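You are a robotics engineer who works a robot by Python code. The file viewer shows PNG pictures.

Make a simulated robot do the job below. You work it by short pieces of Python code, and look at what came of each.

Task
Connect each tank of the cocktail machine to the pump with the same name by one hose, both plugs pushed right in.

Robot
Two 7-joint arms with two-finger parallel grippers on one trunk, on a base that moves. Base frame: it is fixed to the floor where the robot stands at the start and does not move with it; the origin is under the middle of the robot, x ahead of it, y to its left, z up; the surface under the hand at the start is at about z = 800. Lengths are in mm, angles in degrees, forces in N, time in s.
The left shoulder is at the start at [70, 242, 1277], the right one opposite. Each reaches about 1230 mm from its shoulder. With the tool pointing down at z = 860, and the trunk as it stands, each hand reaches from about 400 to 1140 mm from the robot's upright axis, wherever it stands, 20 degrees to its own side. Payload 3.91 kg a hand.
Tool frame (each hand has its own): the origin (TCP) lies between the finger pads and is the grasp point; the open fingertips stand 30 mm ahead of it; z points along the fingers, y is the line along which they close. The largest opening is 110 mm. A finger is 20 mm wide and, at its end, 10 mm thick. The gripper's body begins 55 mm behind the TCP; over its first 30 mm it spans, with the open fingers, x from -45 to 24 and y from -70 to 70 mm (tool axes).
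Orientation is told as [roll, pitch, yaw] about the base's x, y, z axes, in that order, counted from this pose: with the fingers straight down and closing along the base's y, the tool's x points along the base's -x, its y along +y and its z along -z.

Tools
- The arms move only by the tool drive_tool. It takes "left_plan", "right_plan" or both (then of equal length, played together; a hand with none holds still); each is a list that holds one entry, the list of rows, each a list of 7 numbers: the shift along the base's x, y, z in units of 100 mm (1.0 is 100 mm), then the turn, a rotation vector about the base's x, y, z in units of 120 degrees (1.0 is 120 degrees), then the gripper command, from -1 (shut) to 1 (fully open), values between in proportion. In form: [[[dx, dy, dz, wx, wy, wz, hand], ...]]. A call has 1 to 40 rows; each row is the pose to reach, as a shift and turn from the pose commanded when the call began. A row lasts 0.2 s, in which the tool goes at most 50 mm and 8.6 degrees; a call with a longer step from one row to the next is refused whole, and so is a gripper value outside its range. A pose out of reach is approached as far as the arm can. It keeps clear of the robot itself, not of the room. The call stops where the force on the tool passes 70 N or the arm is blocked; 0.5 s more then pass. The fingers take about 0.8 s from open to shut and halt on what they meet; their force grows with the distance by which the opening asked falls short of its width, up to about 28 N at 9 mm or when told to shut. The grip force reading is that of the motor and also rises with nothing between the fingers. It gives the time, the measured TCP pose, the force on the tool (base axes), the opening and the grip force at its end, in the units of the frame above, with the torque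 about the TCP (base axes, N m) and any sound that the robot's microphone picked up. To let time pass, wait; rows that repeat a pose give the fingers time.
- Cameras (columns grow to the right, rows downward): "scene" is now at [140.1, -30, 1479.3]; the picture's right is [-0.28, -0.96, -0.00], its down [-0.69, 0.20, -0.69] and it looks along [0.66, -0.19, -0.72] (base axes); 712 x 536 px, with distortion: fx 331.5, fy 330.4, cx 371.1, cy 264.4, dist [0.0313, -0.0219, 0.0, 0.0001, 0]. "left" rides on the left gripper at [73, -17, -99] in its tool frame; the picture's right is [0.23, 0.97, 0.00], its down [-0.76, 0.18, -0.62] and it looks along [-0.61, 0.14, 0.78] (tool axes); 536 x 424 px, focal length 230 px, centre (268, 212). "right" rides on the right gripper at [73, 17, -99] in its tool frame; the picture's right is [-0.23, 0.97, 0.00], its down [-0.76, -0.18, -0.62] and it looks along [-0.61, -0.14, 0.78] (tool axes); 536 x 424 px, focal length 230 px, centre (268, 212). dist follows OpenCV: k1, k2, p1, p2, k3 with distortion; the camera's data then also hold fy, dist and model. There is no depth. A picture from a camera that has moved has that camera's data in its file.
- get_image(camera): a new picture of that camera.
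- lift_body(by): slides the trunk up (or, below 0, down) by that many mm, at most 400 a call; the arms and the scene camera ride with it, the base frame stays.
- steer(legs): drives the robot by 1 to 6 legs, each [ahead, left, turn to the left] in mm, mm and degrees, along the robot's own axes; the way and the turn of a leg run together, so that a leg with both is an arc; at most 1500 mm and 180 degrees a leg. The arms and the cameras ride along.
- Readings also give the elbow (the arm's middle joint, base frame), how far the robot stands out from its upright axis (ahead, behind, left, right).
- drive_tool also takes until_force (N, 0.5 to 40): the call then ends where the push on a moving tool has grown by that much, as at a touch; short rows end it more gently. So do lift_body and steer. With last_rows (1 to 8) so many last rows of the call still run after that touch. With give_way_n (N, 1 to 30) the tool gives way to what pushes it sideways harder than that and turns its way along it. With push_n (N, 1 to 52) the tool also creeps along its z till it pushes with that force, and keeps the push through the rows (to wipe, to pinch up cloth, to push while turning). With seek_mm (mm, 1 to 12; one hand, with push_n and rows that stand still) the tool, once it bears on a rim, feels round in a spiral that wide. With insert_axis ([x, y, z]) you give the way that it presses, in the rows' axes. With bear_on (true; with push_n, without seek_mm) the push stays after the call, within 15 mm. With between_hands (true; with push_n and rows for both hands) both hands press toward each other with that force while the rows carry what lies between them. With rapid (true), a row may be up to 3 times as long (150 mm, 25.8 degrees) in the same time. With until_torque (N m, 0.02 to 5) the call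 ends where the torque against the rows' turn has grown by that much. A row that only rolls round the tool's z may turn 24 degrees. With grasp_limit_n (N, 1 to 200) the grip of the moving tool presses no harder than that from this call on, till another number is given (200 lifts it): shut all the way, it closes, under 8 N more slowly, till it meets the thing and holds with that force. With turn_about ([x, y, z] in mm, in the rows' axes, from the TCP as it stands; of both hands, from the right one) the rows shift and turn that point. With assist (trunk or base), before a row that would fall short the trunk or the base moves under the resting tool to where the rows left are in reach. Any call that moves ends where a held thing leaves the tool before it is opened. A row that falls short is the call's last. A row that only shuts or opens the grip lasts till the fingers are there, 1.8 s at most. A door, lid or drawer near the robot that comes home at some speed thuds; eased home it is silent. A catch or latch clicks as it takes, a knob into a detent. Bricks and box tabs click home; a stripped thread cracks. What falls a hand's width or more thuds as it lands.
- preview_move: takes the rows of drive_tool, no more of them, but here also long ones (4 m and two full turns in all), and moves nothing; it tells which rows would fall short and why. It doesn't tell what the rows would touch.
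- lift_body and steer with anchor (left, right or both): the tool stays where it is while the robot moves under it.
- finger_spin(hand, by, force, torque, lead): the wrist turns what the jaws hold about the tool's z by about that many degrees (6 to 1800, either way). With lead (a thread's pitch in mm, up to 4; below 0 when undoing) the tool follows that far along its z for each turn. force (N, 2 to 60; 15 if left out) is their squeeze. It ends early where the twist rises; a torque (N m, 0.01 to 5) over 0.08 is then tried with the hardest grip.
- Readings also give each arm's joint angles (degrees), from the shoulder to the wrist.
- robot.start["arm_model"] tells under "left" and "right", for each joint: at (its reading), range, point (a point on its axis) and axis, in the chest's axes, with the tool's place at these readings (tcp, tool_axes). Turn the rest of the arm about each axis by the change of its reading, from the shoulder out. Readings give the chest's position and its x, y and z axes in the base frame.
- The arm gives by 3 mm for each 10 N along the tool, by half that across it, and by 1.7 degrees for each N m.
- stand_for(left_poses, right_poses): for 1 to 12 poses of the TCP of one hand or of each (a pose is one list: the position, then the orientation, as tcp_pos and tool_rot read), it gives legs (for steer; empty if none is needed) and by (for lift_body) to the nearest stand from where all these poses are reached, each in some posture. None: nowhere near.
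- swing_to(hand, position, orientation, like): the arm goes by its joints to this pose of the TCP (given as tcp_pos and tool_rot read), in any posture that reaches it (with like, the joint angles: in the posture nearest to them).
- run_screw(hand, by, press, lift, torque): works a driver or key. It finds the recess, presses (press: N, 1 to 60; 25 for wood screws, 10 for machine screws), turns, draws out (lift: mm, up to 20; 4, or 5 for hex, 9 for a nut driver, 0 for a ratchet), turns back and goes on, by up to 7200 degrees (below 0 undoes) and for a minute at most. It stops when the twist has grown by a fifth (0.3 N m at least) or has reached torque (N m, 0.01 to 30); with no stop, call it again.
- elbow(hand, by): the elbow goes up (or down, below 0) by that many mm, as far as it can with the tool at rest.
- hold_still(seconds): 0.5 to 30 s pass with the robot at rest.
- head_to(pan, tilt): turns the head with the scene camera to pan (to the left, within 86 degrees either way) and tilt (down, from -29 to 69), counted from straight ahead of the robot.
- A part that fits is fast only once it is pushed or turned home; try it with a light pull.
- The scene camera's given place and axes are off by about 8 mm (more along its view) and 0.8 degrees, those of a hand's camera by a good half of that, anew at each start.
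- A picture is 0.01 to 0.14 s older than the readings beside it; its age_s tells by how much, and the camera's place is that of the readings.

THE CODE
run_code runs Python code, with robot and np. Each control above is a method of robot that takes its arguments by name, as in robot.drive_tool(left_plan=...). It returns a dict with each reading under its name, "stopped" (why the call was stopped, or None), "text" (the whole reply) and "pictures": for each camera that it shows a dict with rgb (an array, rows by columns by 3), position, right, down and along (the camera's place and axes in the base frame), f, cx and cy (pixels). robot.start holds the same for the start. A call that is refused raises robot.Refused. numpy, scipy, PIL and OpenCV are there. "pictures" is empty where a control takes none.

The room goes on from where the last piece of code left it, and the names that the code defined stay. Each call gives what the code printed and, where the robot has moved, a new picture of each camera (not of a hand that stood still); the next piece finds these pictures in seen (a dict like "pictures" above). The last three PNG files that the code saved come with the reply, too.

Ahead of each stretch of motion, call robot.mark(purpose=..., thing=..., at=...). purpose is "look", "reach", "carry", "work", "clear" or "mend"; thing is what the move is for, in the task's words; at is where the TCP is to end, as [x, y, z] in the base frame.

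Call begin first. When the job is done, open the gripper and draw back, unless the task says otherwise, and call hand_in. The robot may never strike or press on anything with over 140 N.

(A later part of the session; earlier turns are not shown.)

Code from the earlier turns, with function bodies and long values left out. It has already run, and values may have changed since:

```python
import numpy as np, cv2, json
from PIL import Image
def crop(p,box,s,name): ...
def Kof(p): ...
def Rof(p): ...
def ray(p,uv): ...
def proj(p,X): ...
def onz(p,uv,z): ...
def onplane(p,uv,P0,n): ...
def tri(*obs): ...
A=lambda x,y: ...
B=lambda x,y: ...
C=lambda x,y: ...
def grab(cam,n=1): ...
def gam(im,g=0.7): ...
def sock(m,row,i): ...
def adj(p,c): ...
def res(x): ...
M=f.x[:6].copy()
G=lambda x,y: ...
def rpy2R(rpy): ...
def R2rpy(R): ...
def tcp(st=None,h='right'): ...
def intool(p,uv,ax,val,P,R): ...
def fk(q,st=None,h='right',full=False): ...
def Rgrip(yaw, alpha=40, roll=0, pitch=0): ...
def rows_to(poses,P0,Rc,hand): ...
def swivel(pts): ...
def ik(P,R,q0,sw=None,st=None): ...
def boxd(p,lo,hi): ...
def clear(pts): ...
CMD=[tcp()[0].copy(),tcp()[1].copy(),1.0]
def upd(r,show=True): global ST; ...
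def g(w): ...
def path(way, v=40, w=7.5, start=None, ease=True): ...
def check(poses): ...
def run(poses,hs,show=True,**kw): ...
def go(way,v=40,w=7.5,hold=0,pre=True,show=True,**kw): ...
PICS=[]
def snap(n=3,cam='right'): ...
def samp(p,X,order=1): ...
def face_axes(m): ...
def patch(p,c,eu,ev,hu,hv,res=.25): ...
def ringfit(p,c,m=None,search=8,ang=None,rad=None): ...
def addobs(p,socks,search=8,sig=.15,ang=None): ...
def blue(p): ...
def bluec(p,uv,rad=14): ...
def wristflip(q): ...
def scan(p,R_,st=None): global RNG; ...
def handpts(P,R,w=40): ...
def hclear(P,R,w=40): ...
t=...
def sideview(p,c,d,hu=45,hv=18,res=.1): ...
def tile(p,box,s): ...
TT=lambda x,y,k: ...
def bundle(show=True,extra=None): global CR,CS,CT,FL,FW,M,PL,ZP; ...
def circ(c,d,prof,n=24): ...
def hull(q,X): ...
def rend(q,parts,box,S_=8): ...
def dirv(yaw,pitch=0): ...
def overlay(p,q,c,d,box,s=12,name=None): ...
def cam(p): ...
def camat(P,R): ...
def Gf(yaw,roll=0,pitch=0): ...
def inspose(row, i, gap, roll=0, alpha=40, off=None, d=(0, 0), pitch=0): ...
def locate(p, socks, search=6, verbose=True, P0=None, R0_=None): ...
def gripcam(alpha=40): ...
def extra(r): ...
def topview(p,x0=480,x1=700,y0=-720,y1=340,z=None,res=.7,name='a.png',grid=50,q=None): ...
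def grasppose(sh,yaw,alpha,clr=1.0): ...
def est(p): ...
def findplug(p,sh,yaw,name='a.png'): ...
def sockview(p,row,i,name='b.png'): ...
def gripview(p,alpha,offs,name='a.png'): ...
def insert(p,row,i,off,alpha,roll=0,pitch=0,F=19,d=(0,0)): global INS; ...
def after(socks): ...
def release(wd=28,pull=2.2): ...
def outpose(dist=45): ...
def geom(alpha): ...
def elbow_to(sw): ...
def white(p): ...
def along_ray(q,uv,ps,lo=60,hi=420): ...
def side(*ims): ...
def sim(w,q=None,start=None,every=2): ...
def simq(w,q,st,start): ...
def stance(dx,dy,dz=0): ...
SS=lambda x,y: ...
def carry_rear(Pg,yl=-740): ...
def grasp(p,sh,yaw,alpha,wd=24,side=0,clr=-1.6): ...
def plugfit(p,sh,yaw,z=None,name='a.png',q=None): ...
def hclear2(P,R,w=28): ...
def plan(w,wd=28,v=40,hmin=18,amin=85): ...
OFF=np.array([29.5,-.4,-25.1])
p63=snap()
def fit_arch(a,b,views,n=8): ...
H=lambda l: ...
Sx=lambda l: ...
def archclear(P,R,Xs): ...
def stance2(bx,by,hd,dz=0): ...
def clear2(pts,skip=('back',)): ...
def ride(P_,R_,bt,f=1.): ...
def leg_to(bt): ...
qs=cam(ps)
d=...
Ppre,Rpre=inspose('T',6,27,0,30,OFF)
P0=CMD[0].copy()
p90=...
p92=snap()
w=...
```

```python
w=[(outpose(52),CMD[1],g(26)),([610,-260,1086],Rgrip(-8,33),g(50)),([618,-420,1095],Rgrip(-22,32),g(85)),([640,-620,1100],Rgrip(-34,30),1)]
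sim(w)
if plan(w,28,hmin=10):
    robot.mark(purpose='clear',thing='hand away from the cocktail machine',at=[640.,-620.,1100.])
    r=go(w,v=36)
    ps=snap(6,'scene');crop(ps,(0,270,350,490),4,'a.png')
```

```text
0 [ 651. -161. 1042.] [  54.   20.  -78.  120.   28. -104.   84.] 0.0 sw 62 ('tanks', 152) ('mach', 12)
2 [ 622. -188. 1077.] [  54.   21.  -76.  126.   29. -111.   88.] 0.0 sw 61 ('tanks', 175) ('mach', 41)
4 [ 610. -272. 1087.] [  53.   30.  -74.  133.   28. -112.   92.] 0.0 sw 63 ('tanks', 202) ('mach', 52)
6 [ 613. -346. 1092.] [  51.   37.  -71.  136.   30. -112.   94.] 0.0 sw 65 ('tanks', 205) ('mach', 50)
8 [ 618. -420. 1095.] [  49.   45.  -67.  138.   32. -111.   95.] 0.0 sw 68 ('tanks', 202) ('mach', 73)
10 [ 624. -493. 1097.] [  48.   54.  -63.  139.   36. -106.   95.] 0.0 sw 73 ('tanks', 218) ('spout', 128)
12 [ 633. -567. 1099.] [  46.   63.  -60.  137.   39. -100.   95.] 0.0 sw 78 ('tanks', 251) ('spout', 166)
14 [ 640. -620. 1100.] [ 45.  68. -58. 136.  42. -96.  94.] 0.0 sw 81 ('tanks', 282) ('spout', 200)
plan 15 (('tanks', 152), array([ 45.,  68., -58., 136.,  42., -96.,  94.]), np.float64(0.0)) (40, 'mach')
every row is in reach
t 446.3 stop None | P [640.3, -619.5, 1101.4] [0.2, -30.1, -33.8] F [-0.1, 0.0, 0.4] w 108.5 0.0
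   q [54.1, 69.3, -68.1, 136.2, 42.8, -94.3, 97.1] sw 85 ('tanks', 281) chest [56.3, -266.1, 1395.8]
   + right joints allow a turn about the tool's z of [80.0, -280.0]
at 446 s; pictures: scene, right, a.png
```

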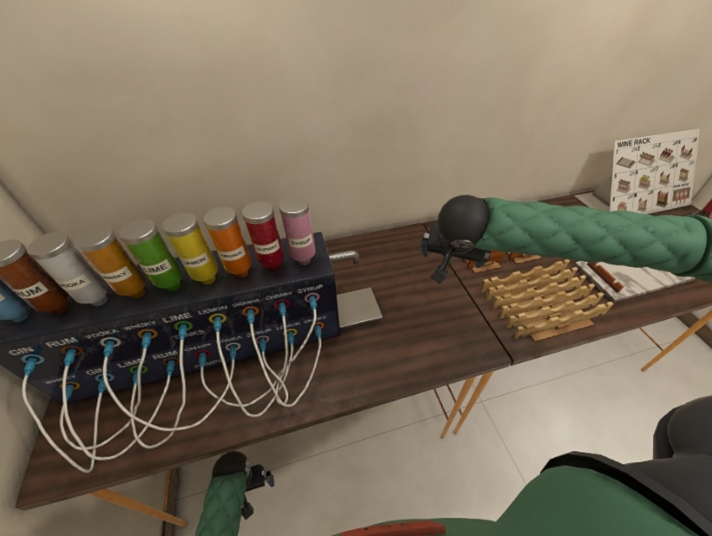

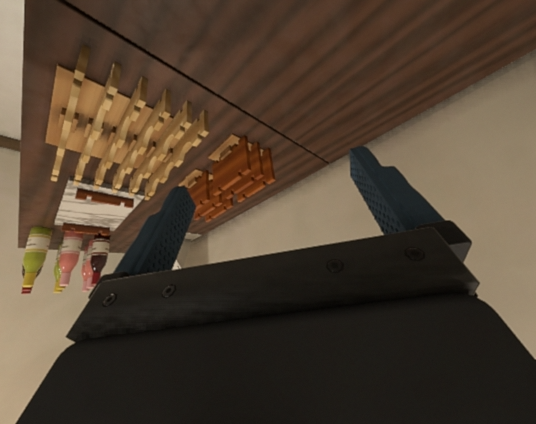

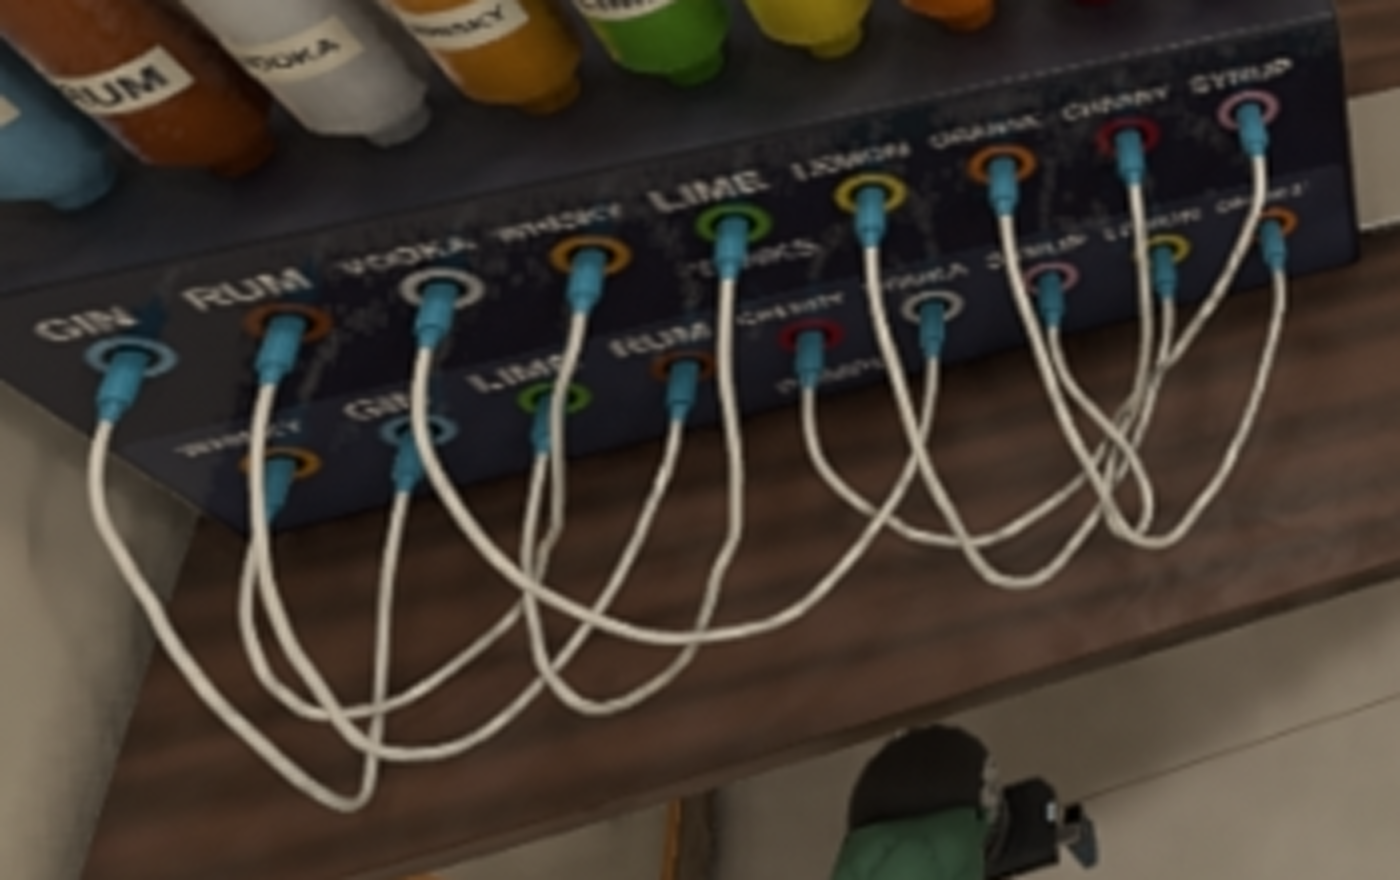

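```python
n_=face_axes(M)[0]
def seat_tiles(p,socks,rings,s=5,hw=26,hh=30):
    locate(p,rings,verbose=False);q=camat(p['Pl'],p['Rl']);out=[]
    pp=dict(p);pp['rgb']=np.pad(p['rgb'],((60,60),(60,60),(0,0)));q=dict(q);q['cx']=q['cx']+60;q['cy']=q['cy']+60
    for s_ in socks:
        c=sock(M,s_[0],int(s_[1]));uv=proj(q,c-17*n_)[0].round().astype(int)
        im=overlay(pp,q,c,n_,(uv[0]-hw,uv[1]-hh,uv[0]+hw,uv[1]+hh),s).copy();cv2.putText(im,s_,(4,18),0,.6,(255,255,255),2);out.append(im)
    return out
pv=PICS[p63['id']+1]
t=seat_tiles(p92,['T4','T5','T6','T7','T8','P5','P6','P7','P8'],['T5','T7','T4','P5','P6','P7'])+seat_tiles(pv,['T0','T1','T2','T3','P0','P1','P2','P3','P4'],['T1','T3','P1','P3'])
Image.fromarray(np.vstack([np.hstack(t[i:i+6]) for i in (0,6,12)])).save('a.png')
# final view: centre of each blue plug against the seated model
qs=cam(ps);ob=[]
for row in 'TP':
    for i in range(9):
        c=sock(M,row,i);uv,x,sc=ringfit(qs|{'rgb':ps['rgb']},c,search=4)
        if sc>45: ob.append(x)
d=np.median(ob,axis=0);print(d,len(ob))
t=[]
for row in 'TP':
    for i in range(9):
        c=sock(M,row,i);q=dict(qs);q['cx']=q['cx']+d[0];q['cy']=q['cy']+d[1];uv=proj(q,c-17*n_)[0].round().astype(int)
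        t.append(overlay(ps,q,c,n_,(uv[0]-10,uv[1]-16,uv[0]+10,uv[1]+16),8))
Image.fromarray(np.vstack([np.hstack(t[:9]),np.hstack(t[9:])])).save('b.png')
```

```text
Traceback (most recent call last):
  File "code141", line 10, in <module>
    t=seat_tiles(p92,['T4','T5','T6','T7','T8','P5','P6','P7','P8'],['T5','T7','T4','P5','P6','P7'])+seat_tiles(pv,['T0','T1','T2','T3','P0','P1','P2','P3','P4'],['T1','T3','P1','P3'])
                                                                                                     ~~~~~~~~~~^^^^^^^^^^^^^^^^^^^^^^^^^^^^^^^^^^^^^^^^^^^^^^^^^^^^^^^^^^^^^^^^^^^^^^^^^
  File "code141", line 7, in seat_tiles
    im=overlay(pp,q,c,n_,(uv[0]-hw,uv[1]-hh,uv[0]+hw,uv[1]+hh),s).copy();cv2.putText(im,s_,(4,18),0,.6,(255,255,255),2);out.append(im)
       ~~~~~~~^^^^^^^^^^^^^^^^^^^^^^^^^^^^^^^^^^^^^^^^^^^^^^^^^^^
  File "code19", line 38, in overlay
    x0,y0,x1,y1=box;im=tile(p,box,s).copy()
                       ~~~~^^^^^^^^^
  File "code17", line 12, in tile
    x0,y0,x1,y1=box;return cv2.resize(gam(p['rgb'])[y0:y1,x0:x1],None,fx=s,fy=s,interpolation=cv2.INTER_CUBIC)
                           ~~~~~~~~~~^^^^^^^^^^^^^^^^^^^^^^^^^^^^^^^^^^^^^^^^^^^^^^^^^^^^^^^^^^^^^^^^^^^^^^^^^
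cv2.error: OpenCV(4.12.0) /io/opencv/modules/imgproc/src/resize.cpp:4208: error: (-215:Assertion failed) !ssize.empty() in function 'resize'
at 446 s; pictures: none, as the robot has not moved
```

```python
def seat_tiles(p,socks,rings,s=5,hw=26,hh=30,B=200):
    locate(p,rings,verbose=False);q=camat(p['Pl'],p['Rl']);out=[]
    pp=dict(p);pp['rgb']=np.pad(p['rgb'],((B,B),(B,B),(0,0)));q=dict(q);q['cx']=q['cx']+B;q['cy']=q['cy']+B
    for s_ in socks:
        c=sock(M,s_[0],int(s_[1]));uv=proj(q,c-17*n_)[0].round().astype(int)
        im=overlay(pp,q,c,n_,(uv[0]-hw,uv[1]-hh,uv[0]+hw,uv[1]+hh),s).copy();cv2.putText(im,s_,(4,18),0,.6,(255,255,255),2);out.append(im)
    return out
t=seat_tiles(p92,['T4','T5','T6','T7','T8','P5','P6','P7','P8'],['T5','T7','T4','P5','P6','P7'])+seat_tiles(pv,['T0','T1','T2','T3','P0','P1','P2','P3','P4'],['T1','T3','P1','P3'])
Image.fromarray(np.vstack([np.hstack(t[i:i+6]) for i in (0,6,12)])).save('a.png')
qs=cam(ps);ob=[]
for row in 'TP':
    for i in range(9):
        c=sock(M,row,i);uv,x,sc=ringfit(qs|{'rgb':ps['rgb']},c,search=4)
        if sc>45: ob.append(x)
d=np.median(ob,axis=0);print(d,len(ob))
t=[]
for row in 'TP':
    for i in range(9):
        c=sock(M,row,i);q=dict(qs);q['cx']=q['cx']+d[0];q['cy']=q['cy']+d[1];uv=proj(q,c-17*n_)[0].round().astype(int)
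        t.append(overlay(ps,q,c,n_,(uv[0]-10,uv[1]-16,uv[0]+10,uv[1]+16),8))
Image.fromarray(np.vstack([np.hstack(t[:9]),np.hstack(t[9:])])).save('b.png')
```

```text
[-0.8  0.9] 14
at 446 s; pictures: a.png, b.png
```

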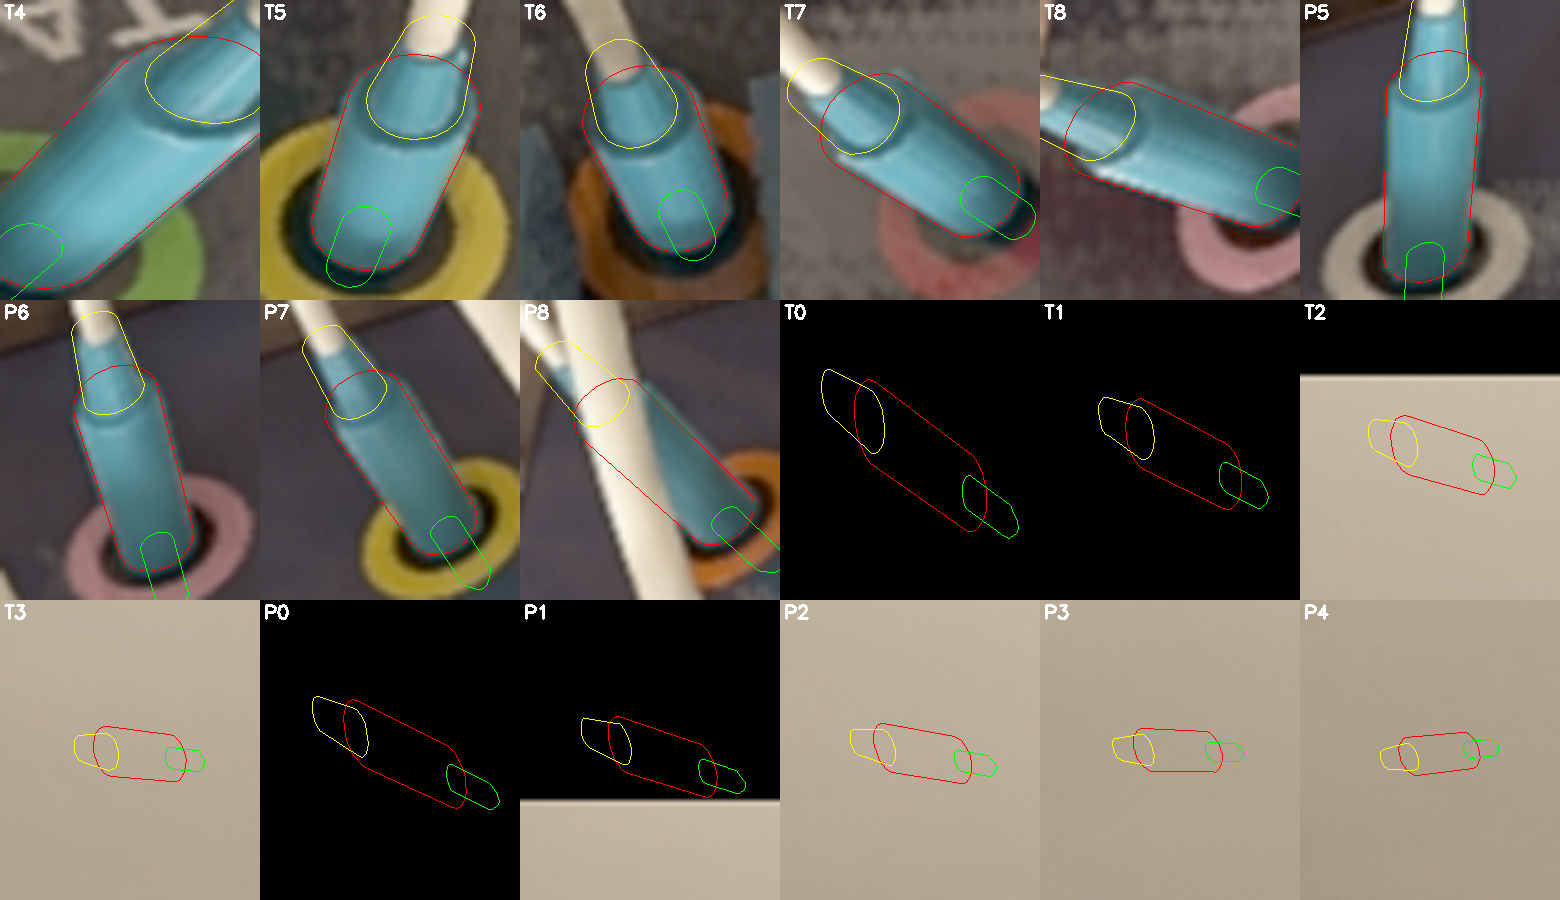

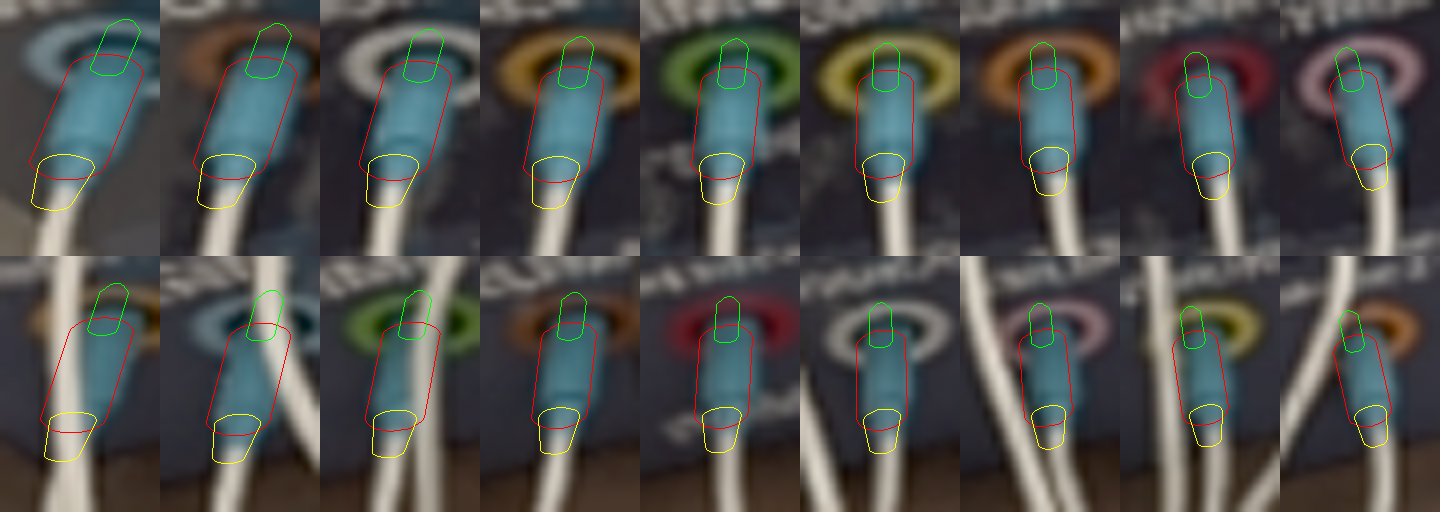

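```python
pv=[p for p in PICS[p63['id']+1:] if p['cam']=='right'][0]
t=seat_tiles(pv,['T0','T1','T2','T3','P0','P1','P2','P3','P4'],['T1','T3','P1','P3'],hw=30,hh=34)
Image.fromarray(np.vstack([np.hstack(t[:5]),np.hstack(t[5:]+[t[0]*0])])).save('a.png')
t=[]
for row in 'TP':
    for i in range(9):
        c=sock(M,row,i);q=dict(qs);q['cx']=q['cx']-d[0]*.5;q['cy']=q['cy']-d[1]*.5;uv=proj(q,c-17*n_)[0].round().astype(int)
        t.append(overlay(ps,q,c,n_,(uv[0]-10,uv[1]-16,uv[0]+10,uv[1]+16),8))
Image.fromarray(np.vstack([np.hstack(t[:9]),np.hstack(t[9:])])).save('b.png')
```

```text
at 446 s; pictures: a.png, b.png
```

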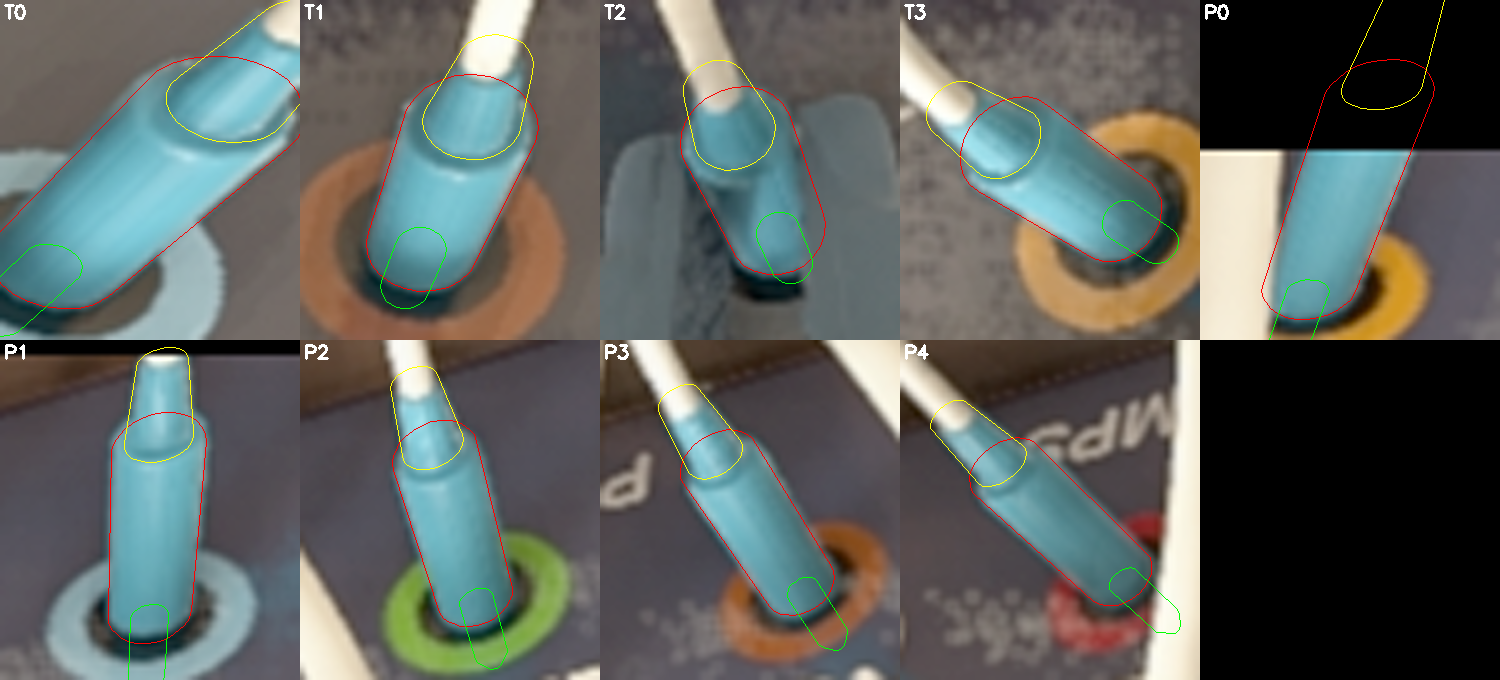

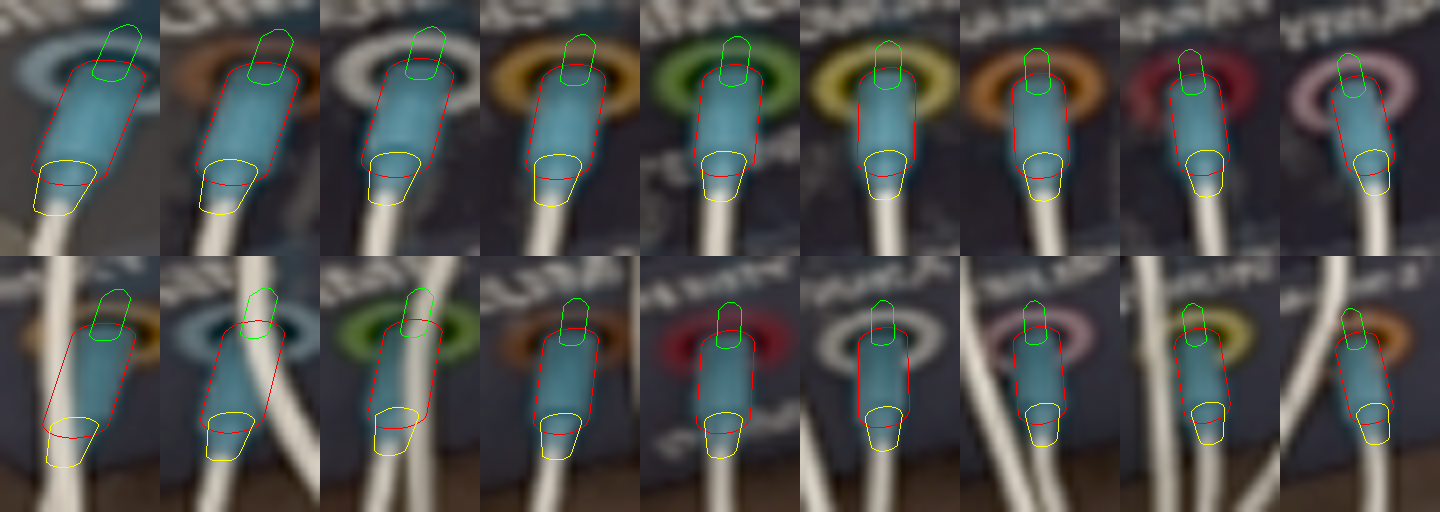

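Request:
hand_in()

```text
Handed in.
```

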